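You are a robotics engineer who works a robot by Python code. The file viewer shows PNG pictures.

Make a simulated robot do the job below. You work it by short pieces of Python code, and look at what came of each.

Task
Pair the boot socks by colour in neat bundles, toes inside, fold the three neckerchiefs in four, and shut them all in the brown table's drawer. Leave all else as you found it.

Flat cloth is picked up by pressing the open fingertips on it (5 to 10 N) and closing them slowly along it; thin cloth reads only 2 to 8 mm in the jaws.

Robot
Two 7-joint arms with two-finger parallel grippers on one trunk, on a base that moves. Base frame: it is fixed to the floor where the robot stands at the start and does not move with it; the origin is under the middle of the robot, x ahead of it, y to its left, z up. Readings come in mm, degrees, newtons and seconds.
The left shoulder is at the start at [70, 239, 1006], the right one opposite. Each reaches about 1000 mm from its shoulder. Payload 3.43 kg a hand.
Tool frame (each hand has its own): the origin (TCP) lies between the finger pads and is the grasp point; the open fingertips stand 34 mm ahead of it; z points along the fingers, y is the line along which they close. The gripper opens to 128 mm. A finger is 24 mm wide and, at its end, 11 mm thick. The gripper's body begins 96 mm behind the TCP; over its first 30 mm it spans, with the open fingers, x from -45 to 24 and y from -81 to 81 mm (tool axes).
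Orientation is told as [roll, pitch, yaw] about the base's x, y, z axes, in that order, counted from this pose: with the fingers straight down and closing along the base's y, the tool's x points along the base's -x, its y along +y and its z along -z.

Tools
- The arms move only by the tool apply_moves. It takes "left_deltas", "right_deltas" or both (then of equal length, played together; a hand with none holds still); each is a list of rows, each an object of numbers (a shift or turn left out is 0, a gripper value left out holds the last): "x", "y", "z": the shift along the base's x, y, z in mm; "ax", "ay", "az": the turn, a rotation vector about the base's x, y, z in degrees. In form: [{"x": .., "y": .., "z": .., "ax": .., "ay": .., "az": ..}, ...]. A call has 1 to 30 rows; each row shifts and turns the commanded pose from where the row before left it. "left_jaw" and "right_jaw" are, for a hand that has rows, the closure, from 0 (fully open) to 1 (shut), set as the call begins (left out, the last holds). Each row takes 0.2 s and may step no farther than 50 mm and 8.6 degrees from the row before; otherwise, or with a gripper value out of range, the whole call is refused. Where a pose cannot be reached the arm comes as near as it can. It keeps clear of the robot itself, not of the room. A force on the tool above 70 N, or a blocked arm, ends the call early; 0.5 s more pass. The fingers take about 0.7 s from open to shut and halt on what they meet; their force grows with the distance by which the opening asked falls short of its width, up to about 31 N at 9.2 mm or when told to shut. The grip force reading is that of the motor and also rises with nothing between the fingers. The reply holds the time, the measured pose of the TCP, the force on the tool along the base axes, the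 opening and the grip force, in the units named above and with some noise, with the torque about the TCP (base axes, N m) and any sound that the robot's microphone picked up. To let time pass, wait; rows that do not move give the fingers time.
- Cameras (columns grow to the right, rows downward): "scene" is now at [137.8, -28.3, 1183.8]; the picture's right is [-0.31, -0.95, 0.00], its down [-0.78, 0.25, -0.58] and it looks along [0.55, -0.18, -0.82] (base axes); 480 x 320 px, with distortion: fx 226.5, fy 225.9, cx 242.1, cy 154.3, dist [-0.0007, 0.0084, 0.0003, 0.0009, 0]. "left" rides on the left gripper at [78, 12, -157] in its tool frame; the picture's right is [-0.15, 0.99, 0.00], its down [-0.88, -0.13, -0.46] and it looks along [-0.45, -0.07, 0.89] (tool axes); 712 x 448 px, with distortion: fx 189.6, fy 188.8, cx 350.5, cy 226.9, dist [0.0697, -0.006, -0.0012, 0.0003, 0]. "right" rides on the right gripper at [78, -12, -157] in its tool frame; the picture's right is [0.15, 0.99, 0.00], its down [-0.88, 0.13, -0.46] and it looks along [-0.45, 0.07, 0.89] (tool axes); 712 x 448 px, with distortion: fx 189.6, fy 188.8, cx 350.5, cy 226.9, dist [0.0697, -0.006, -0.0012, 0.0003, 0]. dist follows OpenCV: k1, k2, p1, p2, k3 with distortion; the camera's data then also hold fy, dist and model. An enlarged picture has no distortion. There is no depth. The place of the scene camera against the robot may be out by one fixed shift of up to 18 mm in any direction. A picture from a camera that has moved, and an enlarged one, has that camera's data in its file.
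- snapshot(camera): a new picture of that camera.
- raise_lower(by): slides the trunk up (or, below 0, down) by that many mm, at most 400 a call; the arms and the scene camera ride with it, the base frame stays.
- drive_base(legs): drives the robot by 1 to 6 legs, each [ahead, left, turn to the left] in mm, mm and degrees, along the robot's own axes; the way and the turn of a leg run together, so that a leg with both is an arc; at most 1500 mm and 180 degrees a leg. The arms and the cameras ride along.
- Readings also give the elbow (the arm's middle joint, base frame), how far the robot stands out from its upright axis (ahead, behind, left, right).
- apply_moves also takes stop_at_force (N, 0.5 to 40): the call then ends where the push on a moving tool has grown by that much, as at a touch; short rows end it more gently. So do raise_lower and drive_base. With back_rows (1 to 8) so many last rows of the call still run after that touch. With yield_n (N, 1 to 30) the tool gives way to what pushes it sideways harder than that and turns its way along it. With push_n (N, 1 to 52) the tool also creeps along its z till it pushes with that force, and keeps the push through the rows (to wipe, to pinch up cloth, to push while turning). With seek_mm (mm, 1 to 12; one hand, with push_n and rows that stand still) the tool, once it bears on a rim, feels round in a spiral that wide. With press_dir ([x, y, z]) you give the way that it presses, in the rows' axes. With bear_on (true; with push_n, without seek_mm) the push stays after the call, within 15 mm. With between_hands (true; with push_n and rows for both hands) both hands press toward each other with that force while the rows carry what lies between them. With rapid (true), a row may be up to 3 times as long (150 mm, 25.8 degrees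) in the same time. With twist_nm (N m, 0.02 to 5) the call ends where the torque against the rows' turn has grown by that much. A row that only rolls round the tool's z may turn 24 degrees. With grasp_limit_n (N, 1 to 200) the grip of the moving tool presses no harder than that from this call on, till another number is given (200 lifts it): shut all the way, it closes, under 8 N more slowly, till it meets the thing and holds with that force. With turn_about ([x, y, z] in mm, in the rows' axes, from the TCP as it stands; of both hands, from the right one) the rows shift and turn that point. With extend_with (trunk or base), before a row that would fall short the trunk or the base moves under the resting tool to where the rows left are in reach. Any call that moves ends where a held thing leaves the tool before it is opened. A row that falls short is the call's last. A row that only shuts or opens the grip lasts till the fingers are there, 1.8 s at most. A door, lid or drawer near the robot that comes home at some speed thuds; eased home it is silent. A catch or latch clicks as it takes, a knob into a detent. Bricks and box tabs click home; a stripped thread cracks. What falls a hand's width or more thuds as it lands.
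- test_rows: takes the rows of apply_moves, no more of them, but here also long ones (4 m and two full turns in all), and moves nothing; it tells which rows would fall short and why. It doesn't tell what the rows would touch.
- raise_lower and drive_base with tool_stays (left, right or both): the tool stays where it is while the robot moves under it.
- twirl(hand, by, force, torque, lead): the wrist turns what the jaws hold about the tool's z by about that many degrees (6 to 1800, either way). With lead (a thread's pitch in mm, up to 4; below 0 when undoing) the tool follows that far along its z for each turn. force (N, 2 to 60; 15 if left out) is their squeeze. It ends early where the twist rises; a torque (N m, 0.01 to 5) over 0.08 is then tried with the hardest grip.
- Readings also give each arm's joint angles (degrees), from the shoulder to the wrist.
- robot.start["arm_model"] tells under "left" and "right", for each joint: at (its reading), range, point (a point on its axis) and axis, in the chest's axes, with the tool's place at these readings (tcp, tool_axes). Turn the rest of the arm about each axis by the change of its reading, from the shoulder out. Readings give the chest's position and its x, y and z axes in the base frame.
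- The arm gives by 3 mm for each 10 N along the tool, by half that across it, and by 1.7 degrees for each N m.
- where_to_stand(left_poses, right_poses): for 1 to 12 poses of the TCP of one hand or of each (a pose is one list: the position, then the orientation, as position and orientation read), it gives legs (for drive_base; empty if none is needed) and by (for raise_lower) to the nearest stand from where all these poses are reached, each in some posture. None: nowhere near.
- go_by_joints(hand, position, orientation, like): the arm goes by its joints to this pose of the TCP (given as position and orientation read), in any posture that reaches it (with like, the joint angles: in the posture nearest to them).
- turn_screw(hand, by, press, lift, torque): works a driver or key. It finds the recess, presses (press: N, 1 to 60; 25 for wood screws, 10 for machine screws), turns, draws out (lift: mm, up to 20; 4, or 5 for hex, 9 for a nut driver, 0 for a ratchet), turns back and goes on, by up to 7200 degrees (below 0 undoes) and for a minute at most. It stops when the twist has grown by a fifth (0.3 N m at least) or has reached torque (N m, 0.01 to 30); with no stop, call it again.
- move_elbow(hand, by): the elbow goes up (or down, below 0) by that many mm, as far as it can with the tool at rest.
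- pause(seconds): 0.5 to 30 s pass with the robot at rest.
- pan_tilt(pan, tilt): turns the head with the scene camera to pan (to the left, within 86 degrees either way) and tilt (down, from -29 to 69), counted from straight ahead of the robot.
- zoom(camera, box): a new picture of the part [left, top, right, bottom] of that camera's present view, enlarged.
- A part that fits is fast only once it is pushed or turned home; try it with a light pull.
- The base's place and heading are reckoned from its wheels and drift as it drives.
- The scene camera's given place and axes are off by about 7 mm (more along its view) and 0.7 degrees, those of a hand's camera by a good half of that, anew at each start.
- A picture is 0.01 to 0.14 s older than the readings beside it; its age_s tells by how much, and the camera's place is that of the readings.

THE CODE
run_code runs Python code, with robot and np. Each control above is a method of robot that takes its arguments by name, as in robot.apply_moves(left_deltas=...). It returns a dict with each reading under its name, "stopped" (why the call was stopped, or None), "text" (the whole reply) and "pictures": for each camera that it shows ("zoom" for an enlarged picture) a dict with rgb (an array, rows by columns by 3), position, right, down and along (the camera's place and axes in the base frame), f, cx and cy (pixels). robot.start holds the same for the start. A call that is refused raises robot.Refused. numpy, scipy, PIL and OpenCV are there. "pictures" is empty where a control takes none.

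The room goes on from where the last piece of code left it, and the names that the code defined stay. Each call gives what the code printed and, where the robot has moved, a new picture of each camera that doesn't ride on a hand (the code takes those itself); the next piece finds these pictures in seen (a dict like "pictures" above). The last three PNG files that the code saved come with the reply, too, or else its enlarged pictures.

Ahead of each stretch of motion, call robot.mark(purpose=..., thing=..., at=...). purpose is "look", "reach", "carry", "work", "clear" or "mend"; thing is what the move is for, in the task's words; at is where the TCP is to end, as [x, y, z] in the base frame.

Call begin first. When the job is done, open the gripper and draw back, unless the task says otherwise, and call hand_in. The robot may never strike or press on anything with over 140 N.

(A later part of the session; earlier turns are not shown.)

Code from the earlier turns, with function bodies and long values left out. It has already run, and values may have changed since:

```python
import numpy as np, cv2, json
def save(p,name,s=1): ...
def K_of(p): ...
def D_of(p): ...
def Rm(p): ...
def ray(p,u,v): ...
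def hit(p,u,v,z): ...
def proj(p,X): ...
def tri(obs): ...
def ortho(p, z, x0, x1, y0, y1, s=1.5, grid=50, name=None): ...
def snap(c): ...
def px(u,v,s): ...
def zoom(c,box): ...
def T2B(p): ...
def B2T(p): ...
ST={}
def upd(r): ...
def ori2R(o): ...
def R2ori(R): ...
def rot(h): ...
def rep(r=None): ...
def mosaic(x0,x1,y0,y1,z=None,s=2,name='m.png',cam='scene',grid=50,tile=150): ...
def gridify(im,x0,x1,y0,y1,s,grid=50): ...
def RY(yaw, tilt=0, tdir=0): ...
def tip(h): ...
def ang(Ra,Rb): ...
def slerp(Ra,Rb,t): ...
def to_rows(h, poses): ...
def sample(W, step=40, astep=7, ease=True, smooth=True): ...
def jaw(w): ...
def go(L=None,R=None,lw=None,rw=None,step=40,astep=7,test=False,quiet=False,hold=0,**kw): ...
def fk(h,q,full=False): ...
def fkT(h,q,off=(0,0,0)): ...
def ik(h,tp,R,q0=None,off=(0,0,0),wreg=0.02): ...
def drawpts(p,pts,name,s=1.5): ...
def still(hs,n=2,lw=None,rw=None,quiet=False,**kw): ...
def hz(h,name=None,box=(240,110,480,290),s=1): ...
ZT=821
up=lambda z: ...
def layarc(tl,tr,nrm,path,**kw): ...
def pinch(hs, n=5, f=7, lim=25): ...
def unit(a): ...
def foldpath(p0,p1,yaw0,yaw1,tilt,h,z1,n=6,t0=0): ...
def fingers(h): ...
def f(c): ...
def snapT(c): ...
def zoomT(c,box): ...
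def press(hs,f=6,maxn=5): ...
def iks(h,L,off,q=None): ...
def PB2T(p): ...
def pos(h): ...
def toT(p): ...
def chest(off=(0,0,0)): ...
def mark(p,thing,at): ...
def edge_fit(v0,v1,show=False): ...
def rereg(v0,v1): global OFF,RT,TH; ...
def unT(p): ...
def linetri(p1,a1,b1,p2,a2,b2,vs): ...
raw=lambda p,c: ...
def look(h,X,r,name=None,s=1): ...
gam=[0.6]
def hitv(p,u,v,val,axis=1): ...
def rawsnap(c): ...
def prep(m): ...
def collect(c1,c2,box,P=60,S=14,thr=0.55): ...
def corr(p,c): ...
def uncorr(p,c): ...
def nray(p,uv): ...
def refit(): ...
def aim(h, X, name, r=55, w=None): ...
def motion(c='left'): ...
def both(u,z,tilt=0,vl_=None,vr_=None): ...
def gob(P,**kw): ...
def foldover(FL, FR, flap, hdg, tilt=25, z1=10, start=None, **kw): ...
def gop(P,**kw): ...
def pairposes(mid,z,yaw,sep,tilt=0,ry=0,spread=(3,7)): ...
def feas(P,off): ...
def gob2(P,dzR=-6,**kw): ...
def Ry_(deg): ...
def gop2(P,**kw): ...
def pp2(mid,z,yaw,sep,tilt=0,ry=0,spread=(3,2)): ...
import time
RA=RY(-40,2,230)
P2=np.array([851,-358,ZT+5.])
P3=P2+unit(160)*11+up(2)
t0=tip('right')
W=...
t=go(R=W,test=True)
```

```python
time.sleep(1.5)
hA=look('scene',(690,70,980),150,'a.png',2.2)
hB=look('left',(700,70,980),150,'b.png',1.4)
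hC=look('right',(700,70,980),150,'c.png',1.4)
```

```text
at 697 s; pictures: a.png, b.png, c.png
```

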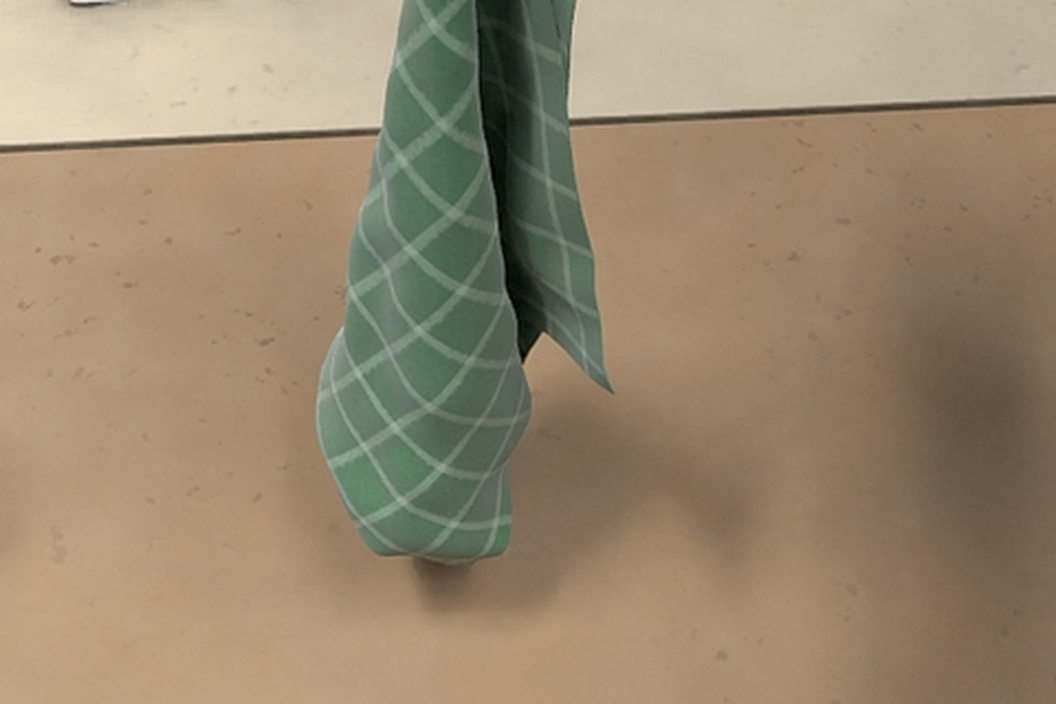

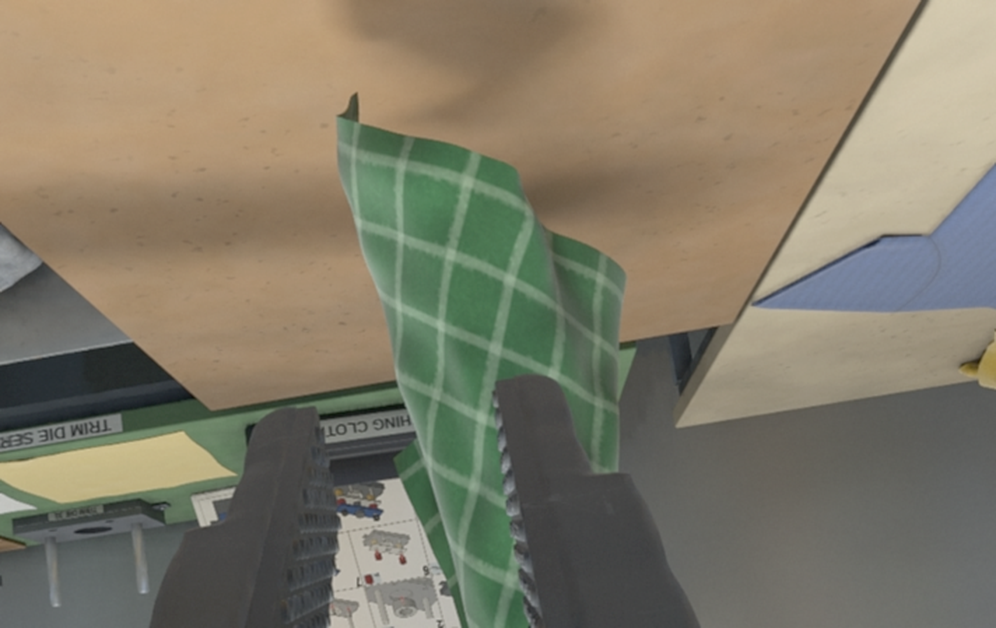

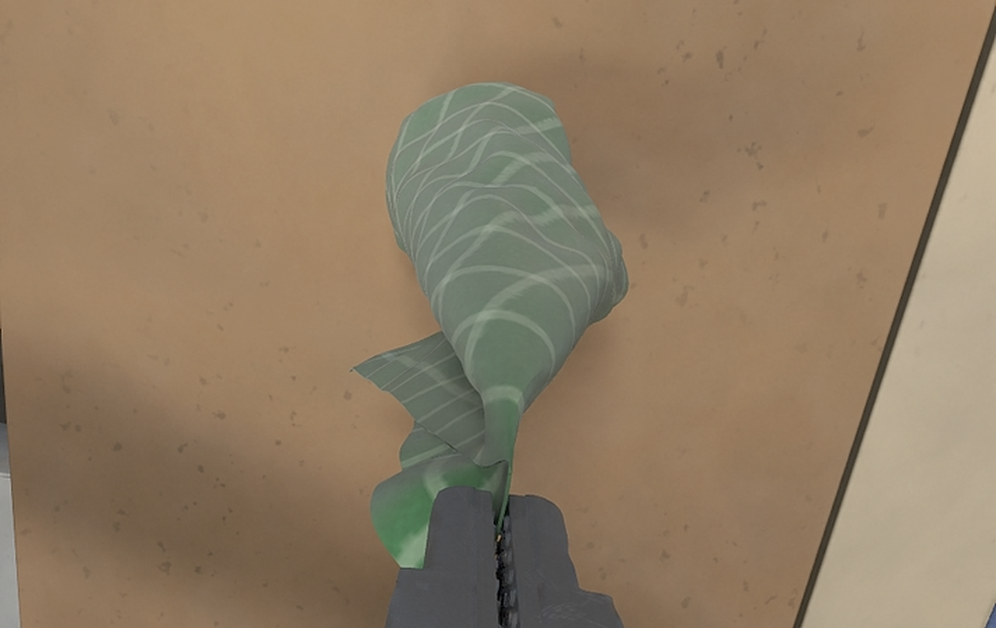

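```python
print(tri([(hA,612/2.2,392/2.2),(hB,395/1.4,460/1.4),(hC,350/1.4,370/1.4)]))
print(tri([(hA,612/2.2,392/2.2),(hC,350/1.4,370/1.4)]))
print('notch',tri([(hA,543/2.2,332/2.2),(hC,442/1.4,332/1.4)]))
print('tip',tri([(hA,470/2.2,563/2.2),(hB,355/1.4,93/1.4)]))
look('scene',(690,70,1230),70,'a.png',2.2)
look('right',(690,75,1270),55,'b.png',1.4)
p=snapT('left'); save(p,'c.png',1.6)
```

```text
(array([ 636.66459979,   45.37463252, 1036.71585957]), [0.11116367772109739, 0.537522724291948, 0.4682407912093821])
(array([ 637.06948842,   45.26246731, 1036.25360995]), [0.10423370676345722, 0.10423370676341627])
notch (array([ 673.82198757,   66.06361943, 1024.30666469]), [1.690349498637309, 1.6903494986372962])
tip (array([647.19513207,  97.98603511, 872.13277376]), [1.2507817924253086, 1.250781792425352])
at 697 s; pictures: a.png, b.png, c.png
```

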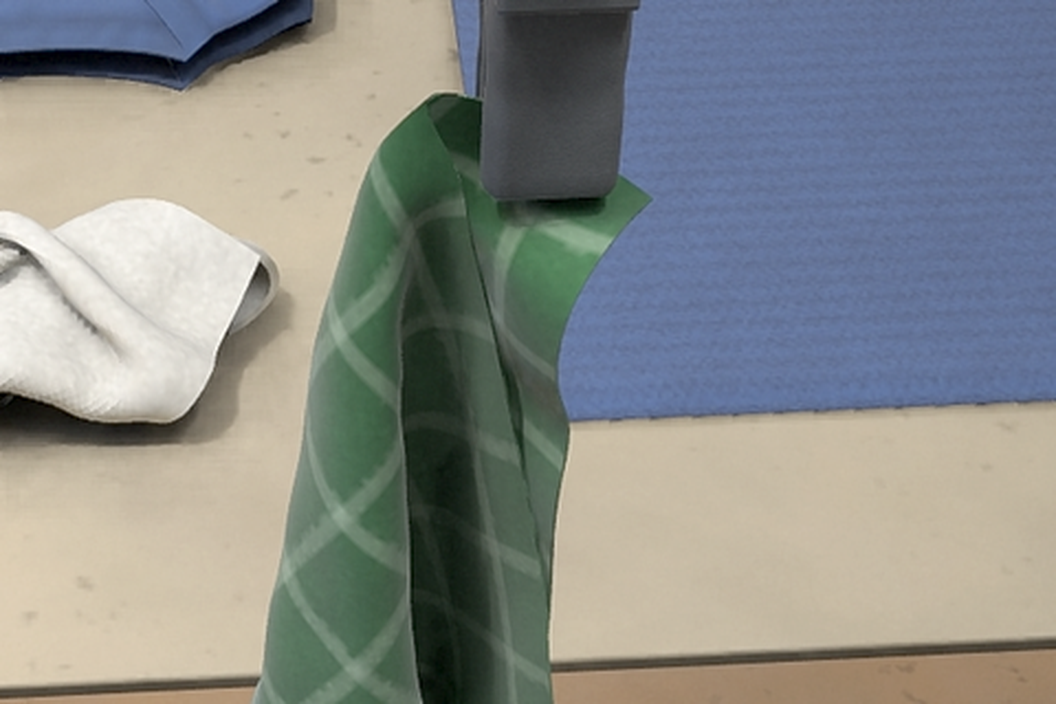

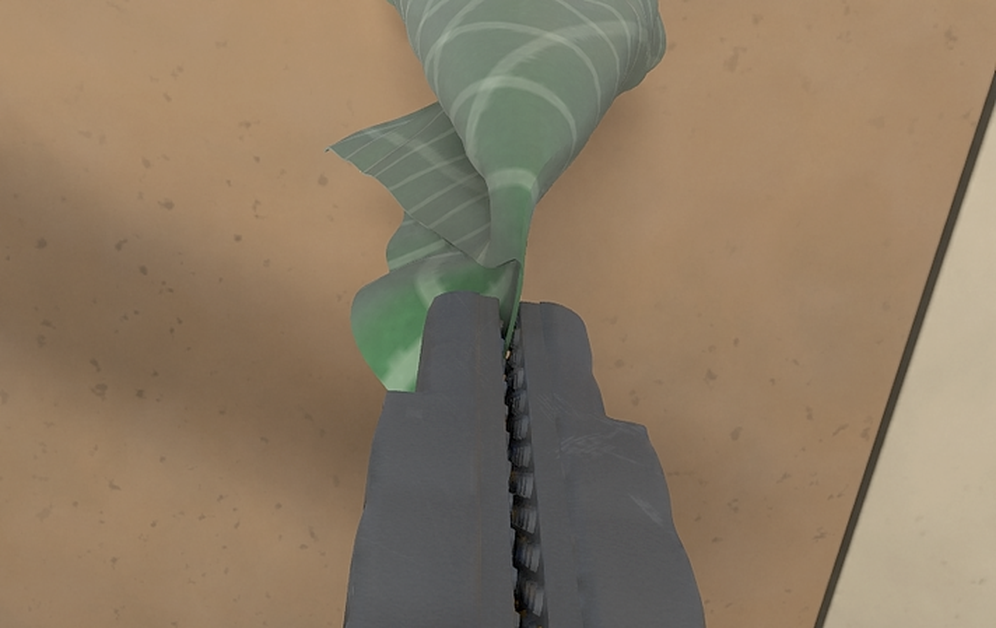

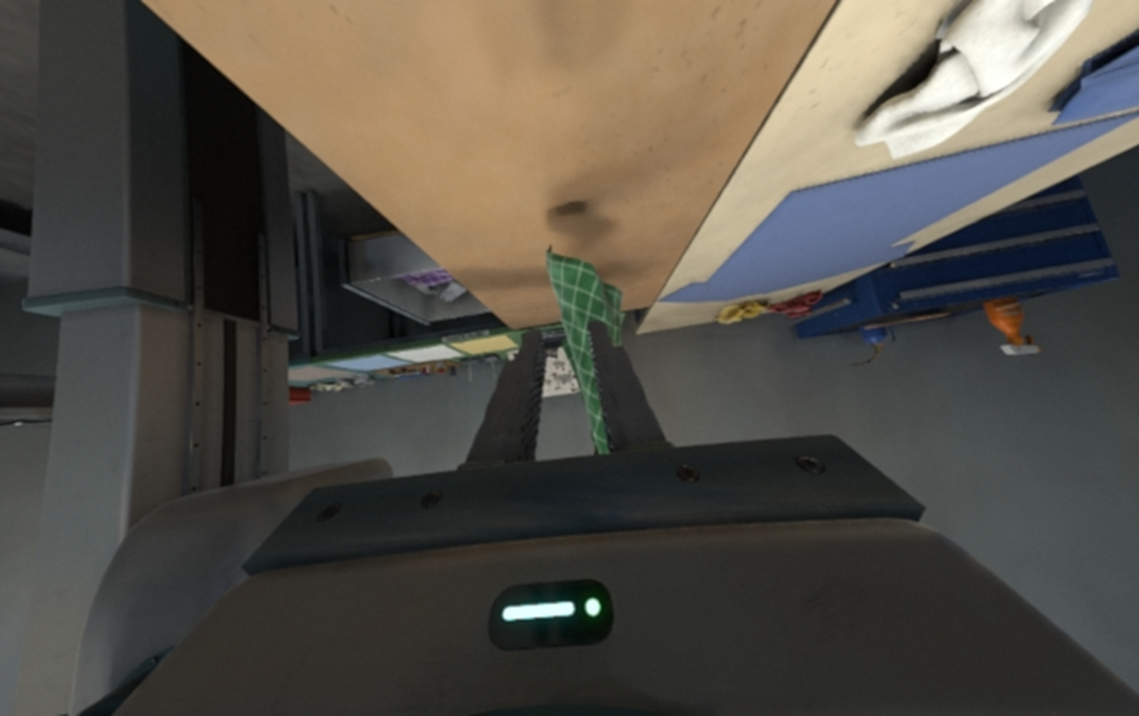

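```python
W=[(np.array([690,70,1272.]),RY(-150)),(np.array([690,70,1255.]),RY(-196)),(np.array([690,70,1226.]),RY(-198))]
t=go(R=W,test=True)
if 'every row' in str(t):
    mark('work','green neckerchief',(690,70,1260))
    go(R=W,step=14,astep=7,hold=2)
    time.sleep(1.5)
    hA=look('scene',(680,110,970),130,'a.png',2.2)
    hB=look('left',(680,110,970),130,'b.png',1.4)
    hC=look('right',(680,110,970),130,'c.png',1.4)
```

```text
17 rows: every row is in reach
  > right joints allow a turn about the tool's z of: [100.0, -270.0]
left [ 669.2  428.2 1131.5] [  2.3 -55.1 -92.8] F [ 2.1 -4.6  2.7] w 29.5 g 0.1 q [97, 76, -120, 107, 147, -50, -93] elb [ 389.  769. 1399.]
right [ 689.4   69.6 1260. ] [2.000e-01 1.000e-01 1.622e+02] F [-0.1  0.1  0.8] w 1.8 g 31.3 q [105, 22, -93, 107, -77, 88, 100] elb [ 608. -259. 1500.]
t 702.1 chest [ 164.  132. 1398.] base [111.9, 170.5, 14.4]
at 703 s; pictures: scene, a.png, b.png, c.png
```

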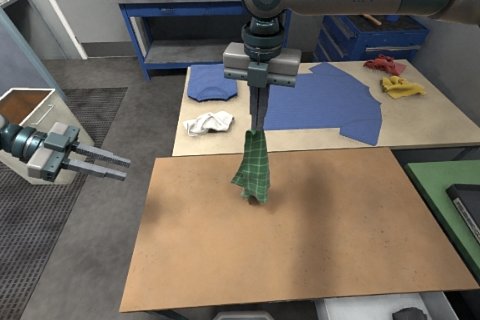

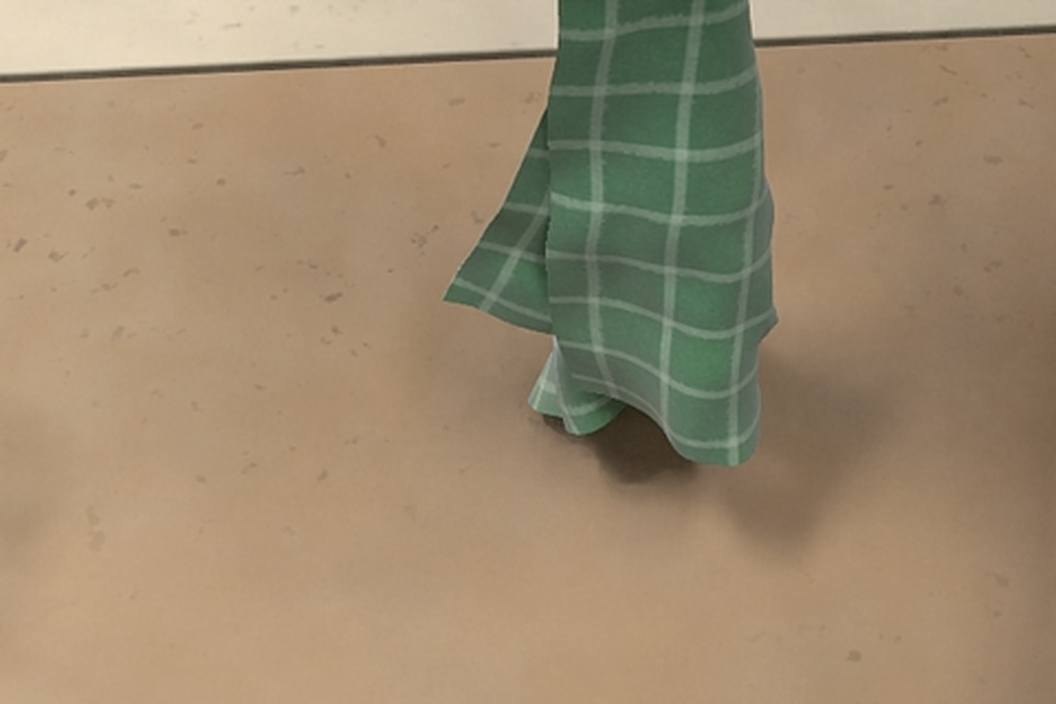

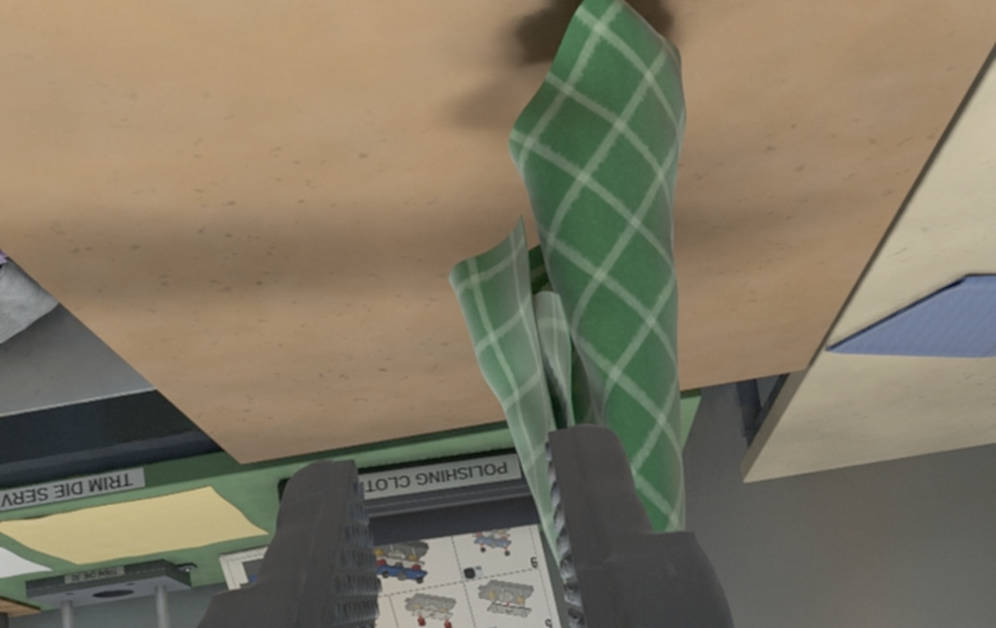

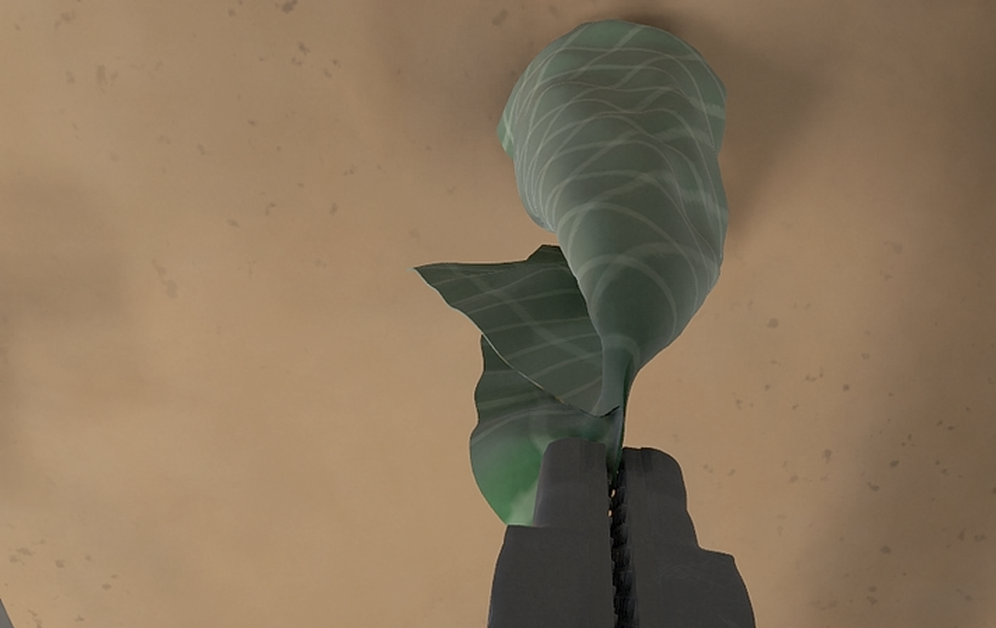

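```python
B,e=tri([(hA,443/2.2,298/2.2),(hC,414/1.4,268/1.4)]); print('B',B.round(1),e, proj(hB,[B])*1.4)
pts={}
for nm,a,c in [('hem s1',(453,283),(432,285)),('hem s2',(478,245),(452,307)),('hem s3',(503,208),(478,330)),('bot s1',(482,309),(465,263)),('bot',(550,333),(525,261))]:
    X,e=tri([(hA,a[0]/2.2,a[1]/2.2),(hC,c[0]/1.4,c[1]/1.4)]); print(nm,X.round(1),np.round(e,1),(proj(hB,[X])*1.4).round()); pts[nm]=X
hA2=look('scene',B,50,'a.png',2.2); hC2=look('right',B,50,'c.png',1.4); hB2=look('left',B,60,'b.png',1.4)
```

```text
B [703.8 139.9 976. ] [1.2178609904010789, 1.2178609904011188] [[564.86797149 288.27814965]]
hem s1 [699.1 133.7 992.2] [3.2 3.2] [[559. 336.]]
hem s2 [ 695.1  123.5 1021.9] [3.4 3.4] [[561. 418.]]
hem s3 [ 691.2  113.3 1049.1] [4.4 4.4] [[562. 493.]]
bot s1 [701.8 122.9 969.3] [3.7 3.7] [[558. 289.]]
bot [696.7  98.5 958.3] [2.4 2.4] [[543. 289.]]
at 703 s; pictures: a.png, c.png, b.png
```

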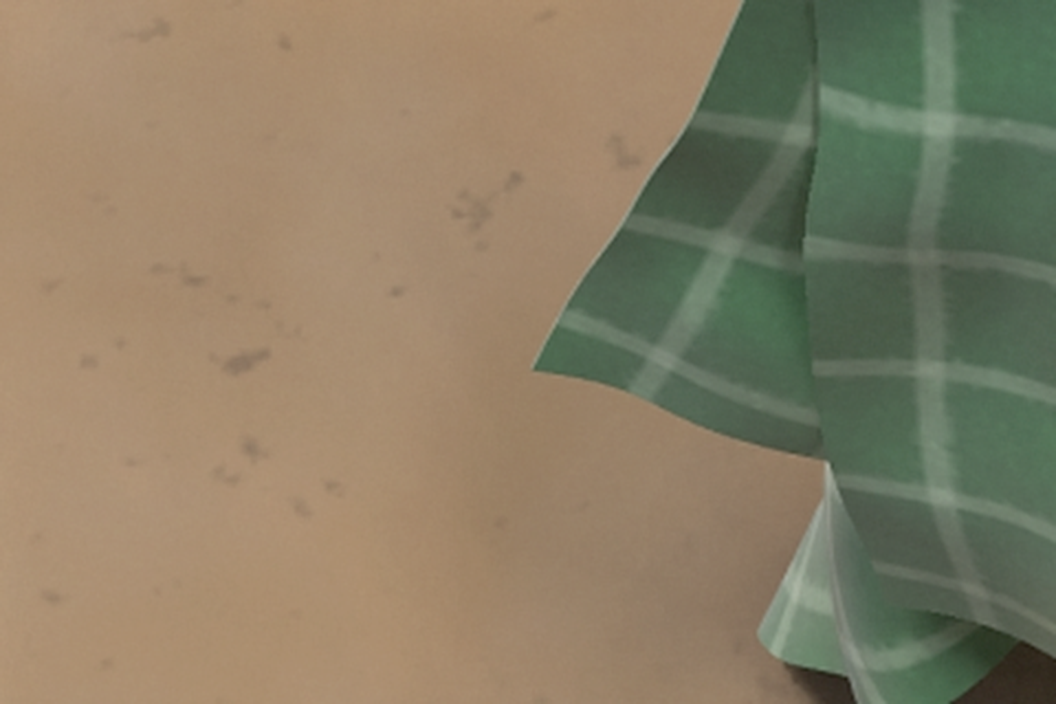

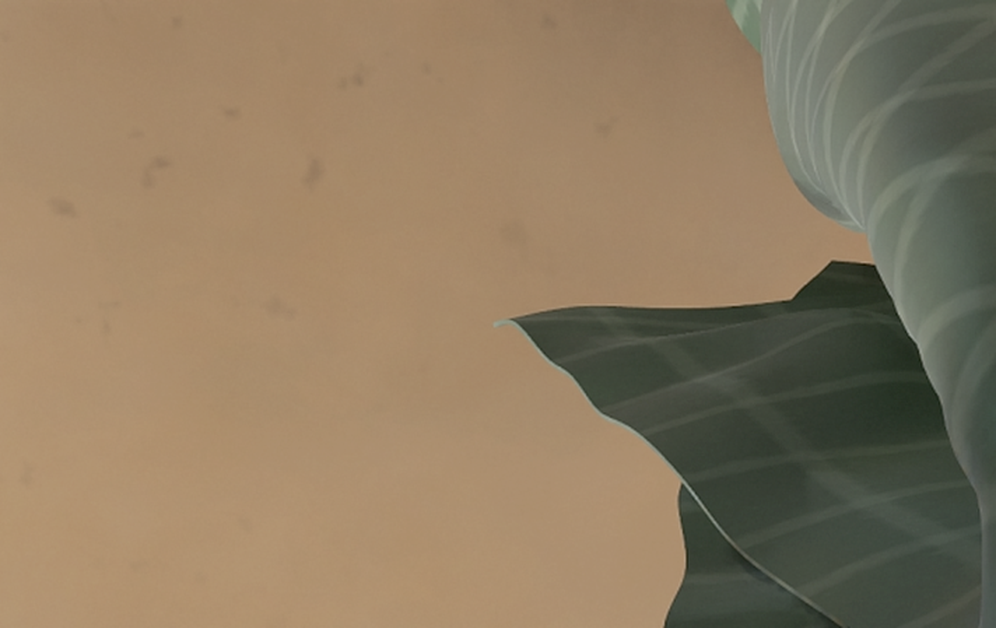

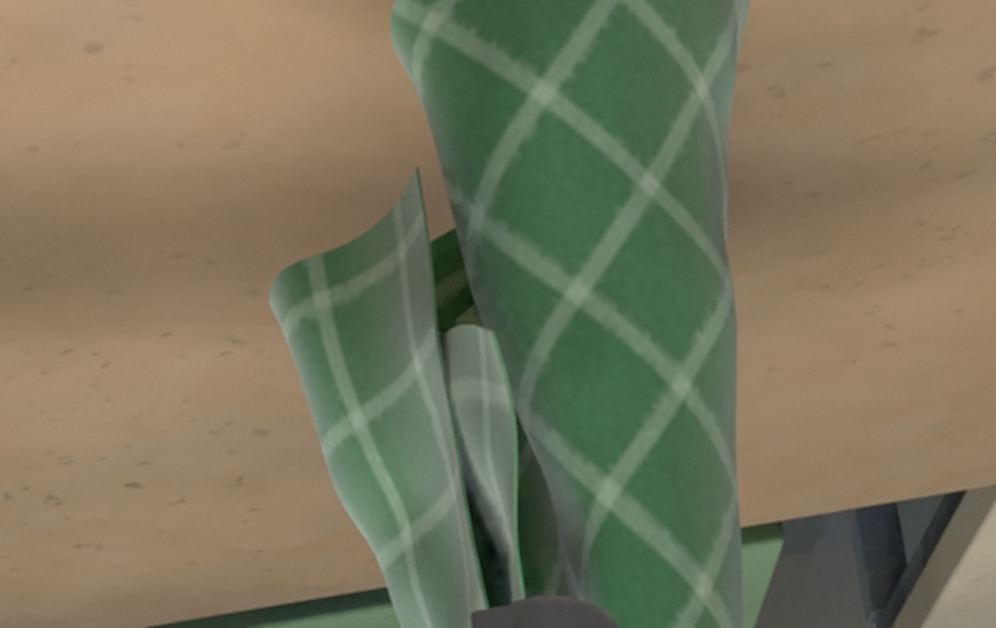

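```python
hd=-98; RLg=RY(hd,66,hd); zt=RLg[:,2]; hem=-RLg[:,0]; print(zt.round(2),hem.round(2))
G=B+22*zt+14*hem
W=[(G-50*zt,RLg)]
t=go(L=W+[(G,RLg)],test=True)
if 'every row' in str(t):
    mark('reach','second corner of the green neckerchief',G-34*zt)
    go(L=W,lw=28,step=35)
    hB2=aim('left',G,'b.png',r=55)
    hA2=look('scene',B,60,'a.png',2.2); hC2=look('right',B,60,'c.png',1.4)
```

```text
[-0.13 -0.9  -0.41] [-0.06 -0.4   0.91]
9 rows: every row is in reach
  > left joints allow a turn about the tool's z of: [90.0, -280.0]
left [ 710.6  190.3 1014.1] [  0.  -66.1 -98.5] F [ 1.9 -5.2  3.9] w 29.5 g 0.0 q [59, 46, -89, 93, 142, -42, -93] elb [ 528.  639. 1236.]
right [ 689.4   68.8 1260.1] [  0.2   0.2 162.2] F [-0.2 -0.   0.5] w 1.8 g 31.2 q [105, 22, -93, 108, -77, 88, 100] elb [ 608. -259. 1501.]
t 705.5 chest [ 164.  131. 1399.] base [111.9, 170.5, 14.4]
at 706 s; pictures: scene, b.png, a.png, c.png
```

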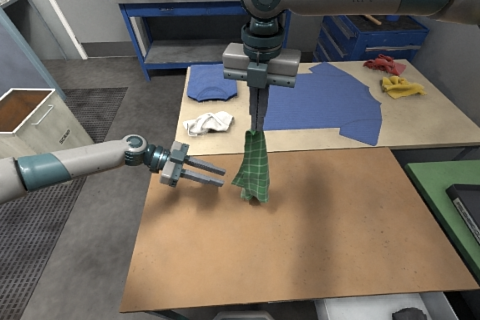

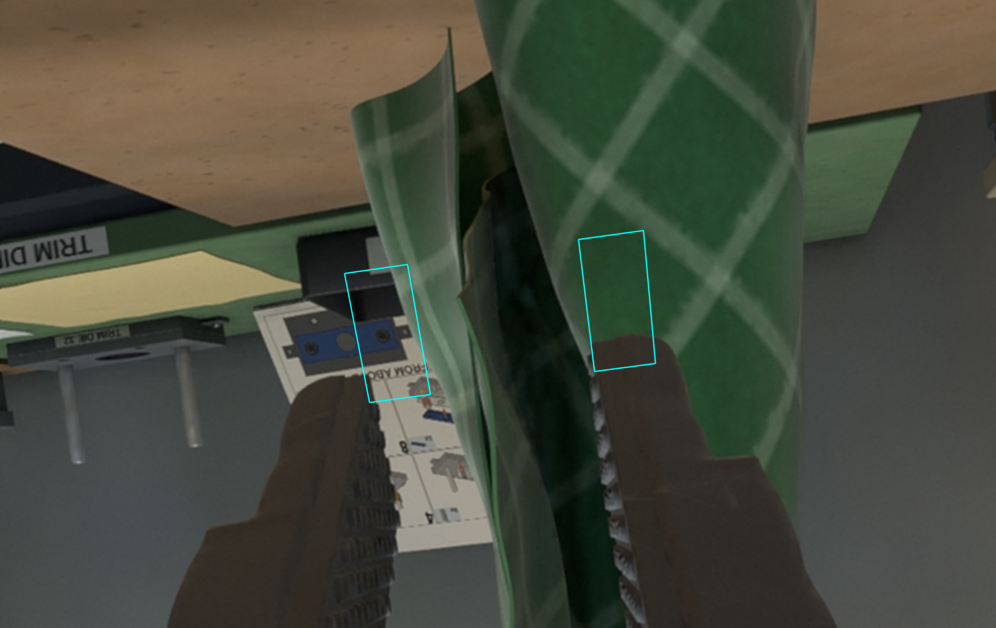

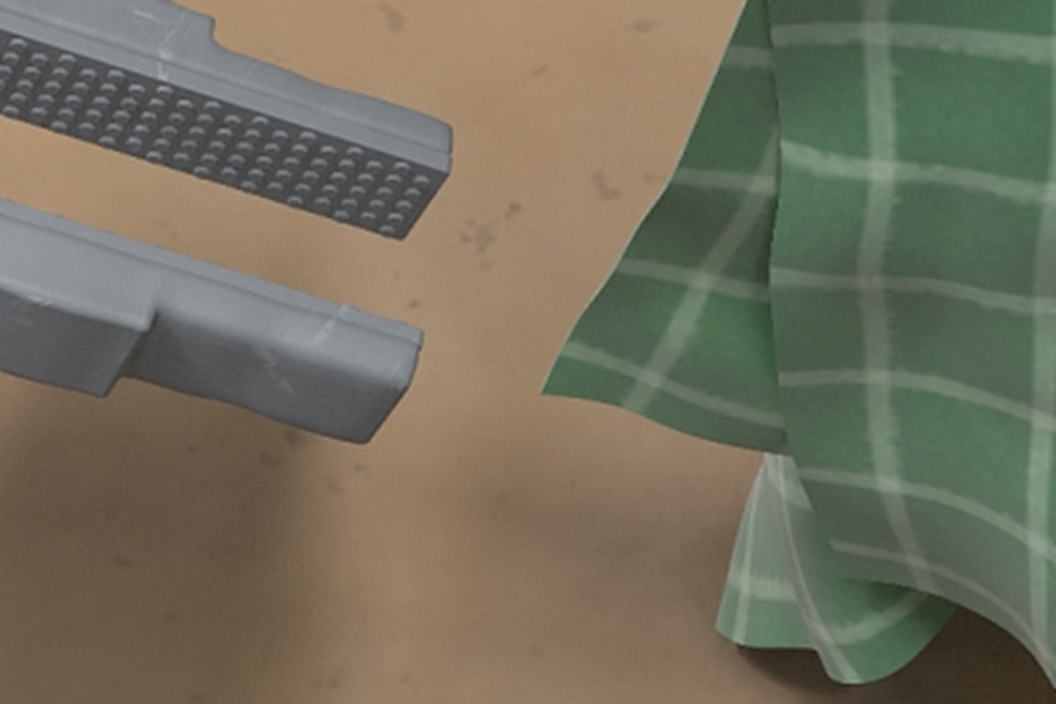

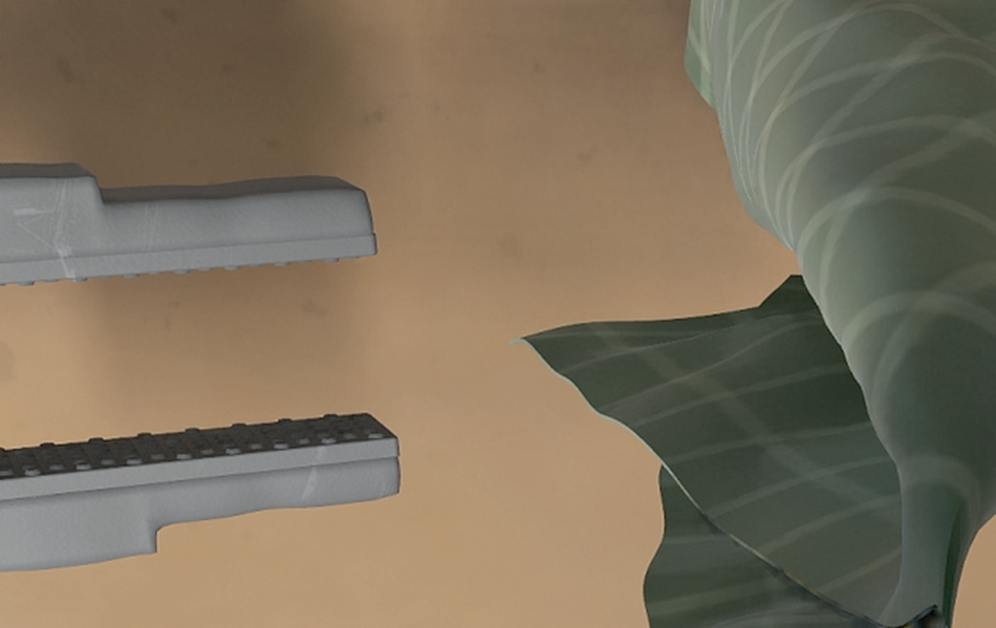

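```python
B2,e=tri([(hA2,540/2.2,393/2.2),(hC2,511/1.4,343/1.4),(hB2,458/1.4,295/1.4)]); print(B2.round(1),np.round(e,1))
G=B2+23*zt+13*hem+np.array([0.5,0,0])
print(G.round(1),tip('left').round(1))
if np.linalg.norm(B2-B)<8:
    go(L=[(G,RLg)],step=18,quiet=True)
    look('scene',B,60,'a.png',2.2); look('right',B,60,'c.png',1.4)
    still(['left'],4,lw=0,grasp_limit_n=31)
    look('scene',B,60,'b.png',2.2)
```

```text
[698.5 139.2 977.2] [0.6 0.7 0.5]
[695.3 113.2 979.7] [ 706.1  159.5 1000.3]
  > left joints allow a turn about the tool's z of: [100.0, -280.0]
left [700.  143.8 994.4] [ -0.3 -65.7 -97.7] F [ 1.7 -4.8  3.2] w 1.8 g 31.2 q [58, 42, -90, 94, 138, -36, -89] elb [ 541.  613. 1218.]
right [ 689.7   68.4 1260. ] [2.000e-01 1.000e-01 1.622e+02] F [-0.1 -0.1  0.9] w 1.8 g 31.1 q [105, 22, -93, 107, -77, 88, 100] elb [ 608. -259. 1501.]
t 708.2 chest [ 165.  131. 1399.] base [111.9, 170.5, 14.4]
at 708 s; pictures: scene, a.png, c.png, b.png
```

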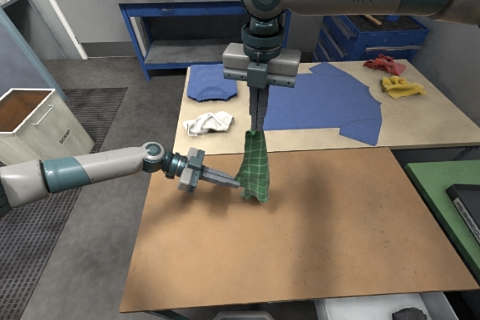

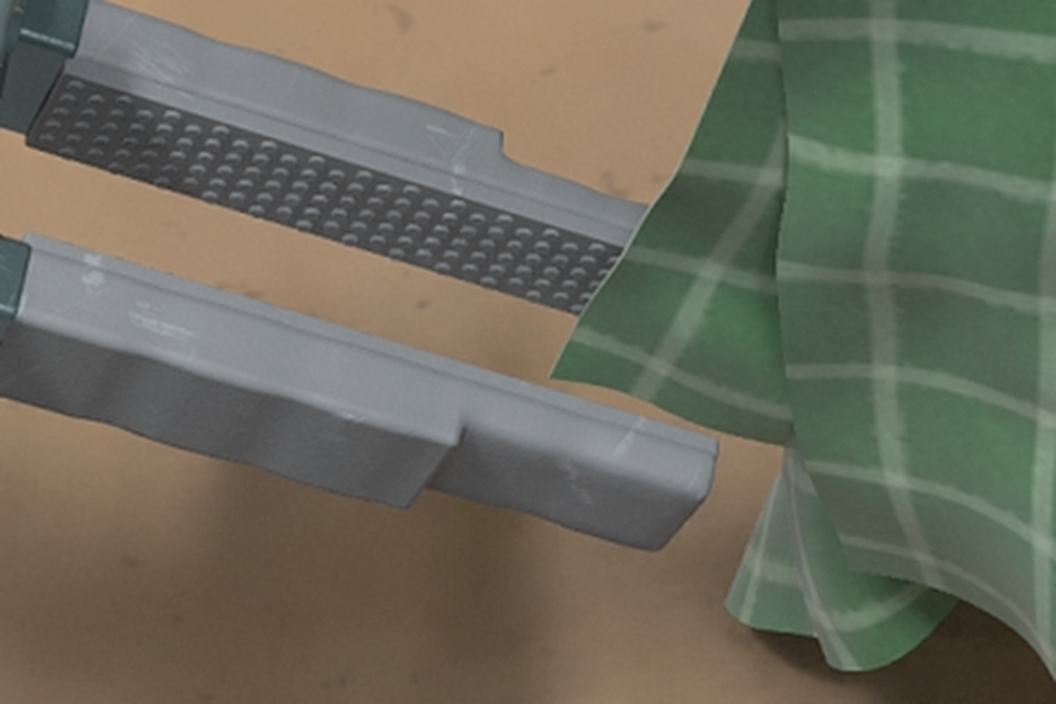

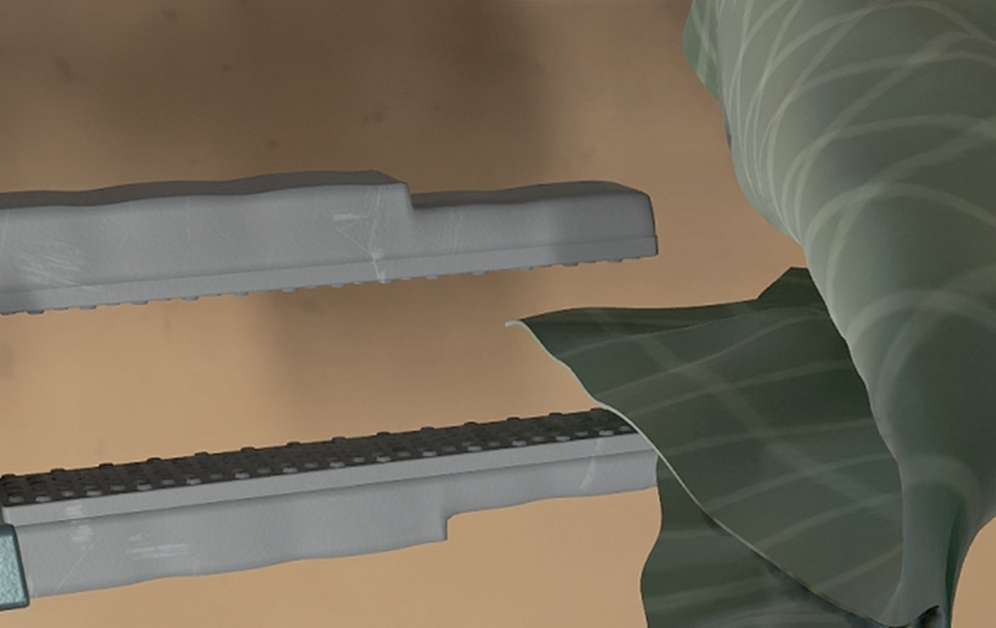

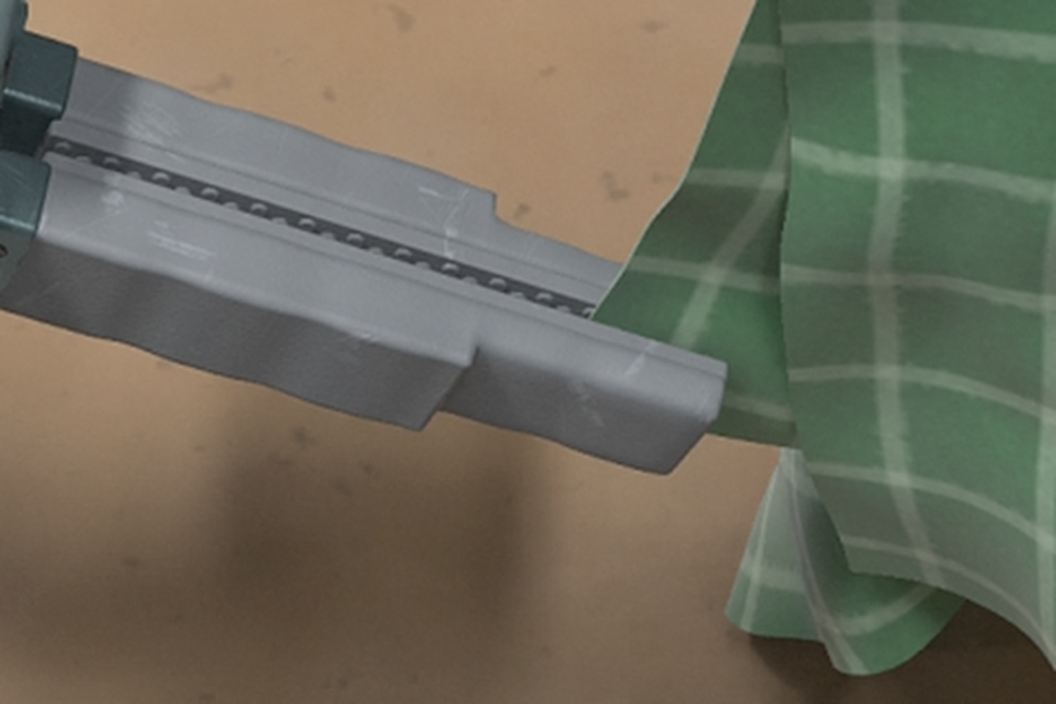

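```python
def spreadpose(mid,phi,half,Rl,Rr):
    d=np.array([0,np.sin(np.radians(phi)),-np.cos(np.radians(phi))])*half
    return (np.array(mid,float)+d,Rl),(np.array(mid,float)-d,Rr)
E=[spreadpose((685,105,1118),26,124,RY(-95,60,-95),RY(-170)),
   spreadpose((662,118,1145),48,125,RY(-92,44,-92),RY(-132,3,-90)),
   spreadpose((635,130,1160),70,127,RY(-90,25,-90),RY(-102,6,-90)),
   spreadpose((612,140,1166),90,131,RY(-90,8,-90),RY(-90,8,-90))]
t=go(L=[e[0] for e in E],R=[e[1] for e in E],test=True)
if 'every row' in str(t):
    mark('work','green neckerchief',(612,271,1200))
    go(L=[e[0] for e in E],R=[e[1] for e in E],step=25,astep=7,hold=2)
    time.sleep(1)
    hA=look('scene',(612,140,1030),210,'a.png',2.2)
```

```text
18 rows: every row is in reach
  > left joints allow a turn about the tool's z of: [170.0, -180.0]
  > right joints allow a turn about the tool's z of: [170.0, -170.0]
left [ 612.1  276.4 1199.2] [  0.2  -8.  -90.2] F [ 0.5 -1.3  1. ] w 1.8 g 31.2 q [123, 42, -124, 134, 101, -58, -5] elb [ 547.  615. 1567.]
right [ 612.7   14.2 1199.2] [ -0.6  -8.1 -90.1] F [ 0.2 -0.4  0.7] w 1.8 g 31.4 q [96, 26, -92, 124, -83, 96, 5] elb [ 606. -290. 1444.]
t 712.5 chest [ 164.  131. 1400.] base [111.9, 170.5, 14.4]
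at 713 s; pictures: scene, a.png
```

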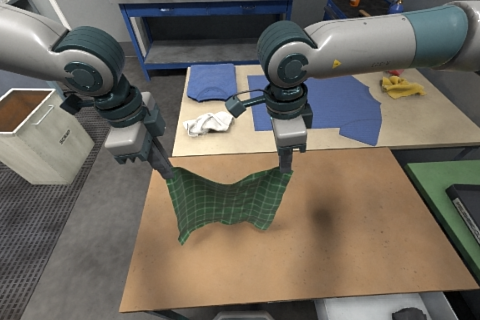

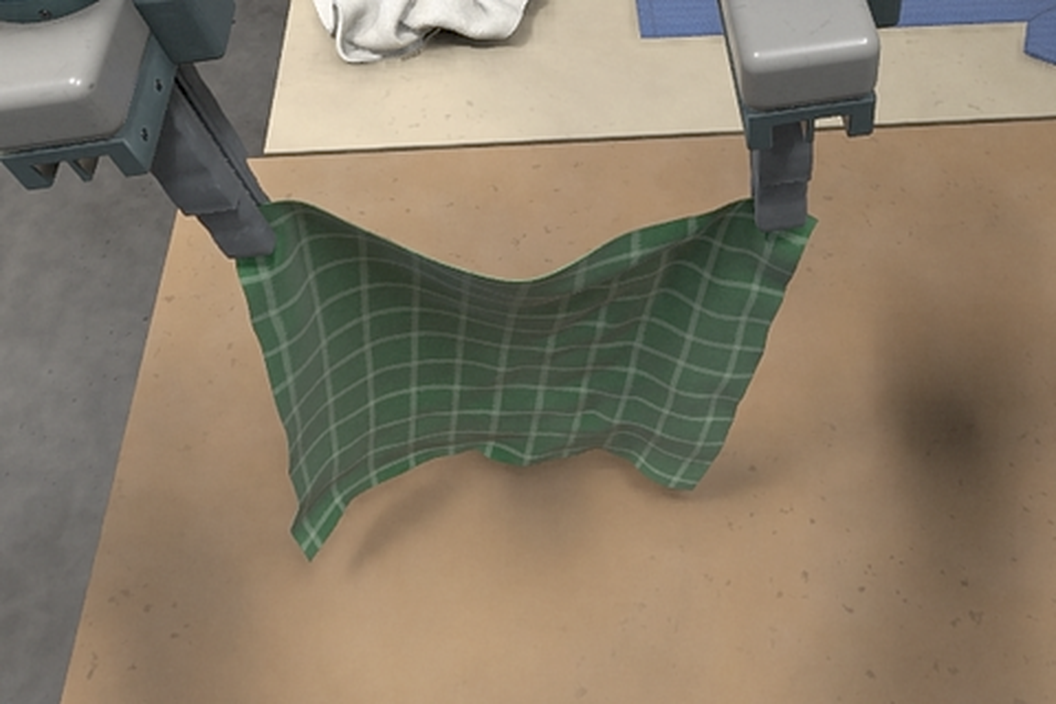

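```python
p=snapT('left'); save(p,'b.png',1.6); pl=p
p=snapT('right'); save(p,'c.png',1.6); pr=p
```

```text
at 715 s; pictures: b.png, c.png
```

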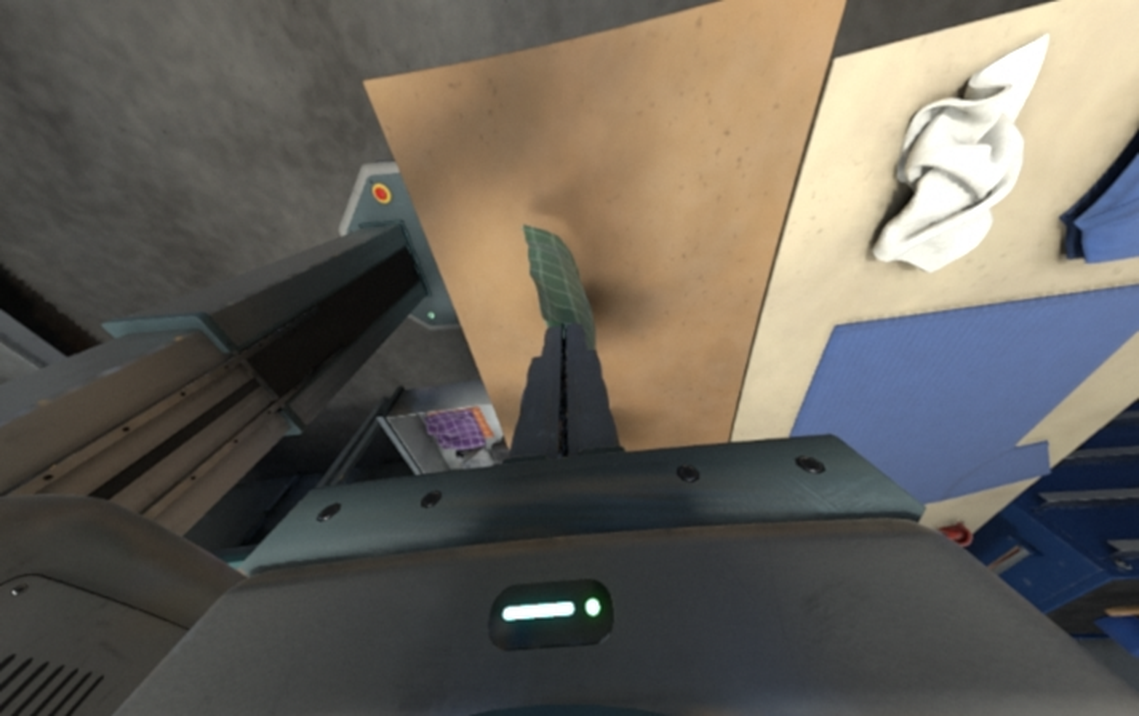

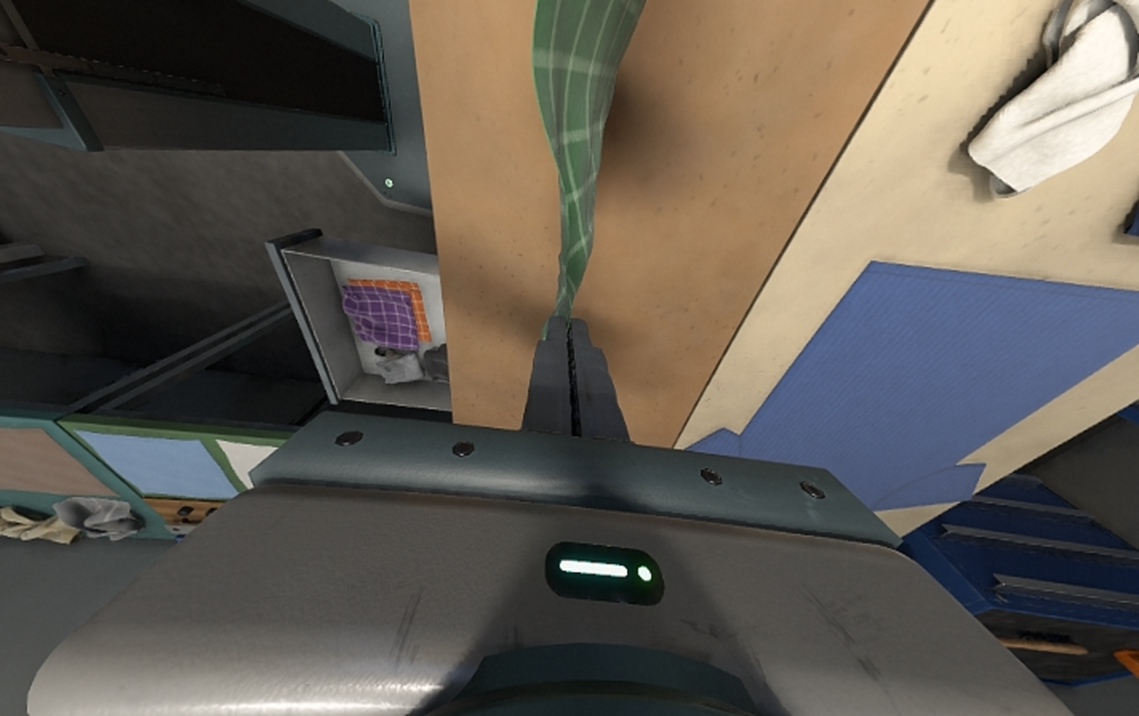

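```python
print('LL',tri([(hA,310/2.2,561/2.2),(pl,524/1.6,225/1.6)]))
RL0=RY(-90,8,-90); RR0=RY(-90,8,-90); vl=278; vr=2
gob([(606,338,0)],step=8,hold=2)
time.sleep(1)
hA=look('scene',(606,140,1030),210,'a.png',2.2)
pl=look('left',(590,270,870),90,'b.png',1.4)
pr=look('right',(600,20,870),110,'c.png',1.4)
```

```text
LL (array([559.07610607, 296.28502839, 860.51764102]), [4.238627308274708, 4.238627308274599])
  > left joints allow a turn about the tool's z of: [170.0, -180.0]
  > right joints allow a turn about the tool's z of: [170.0, -170.0]
left [ 605.3  281.6 1192.6] [  0.2  -8.  -89.8] F [ 0.5 -0.5  1.2] w 1.8 g 31.3 q [122, 42, -125, 135, 99, -58, -4] elb [ 545.  621. 1563.]
right [ 605.6    6.3 1192.6] [  0.3  -7.6 -90.1] F [ 0.4 -0.   0.6] w 1.8 g 30.8 q [96, 27, -92, 126, -85, 95, 6] elb [ 602. -299. 1440.]
t 716.8 chest [ 164.  130. 1400.] base [111.9, 170.5, 14.4]
at 718 s; pictures: scene, a.png, b.png, c.png
```

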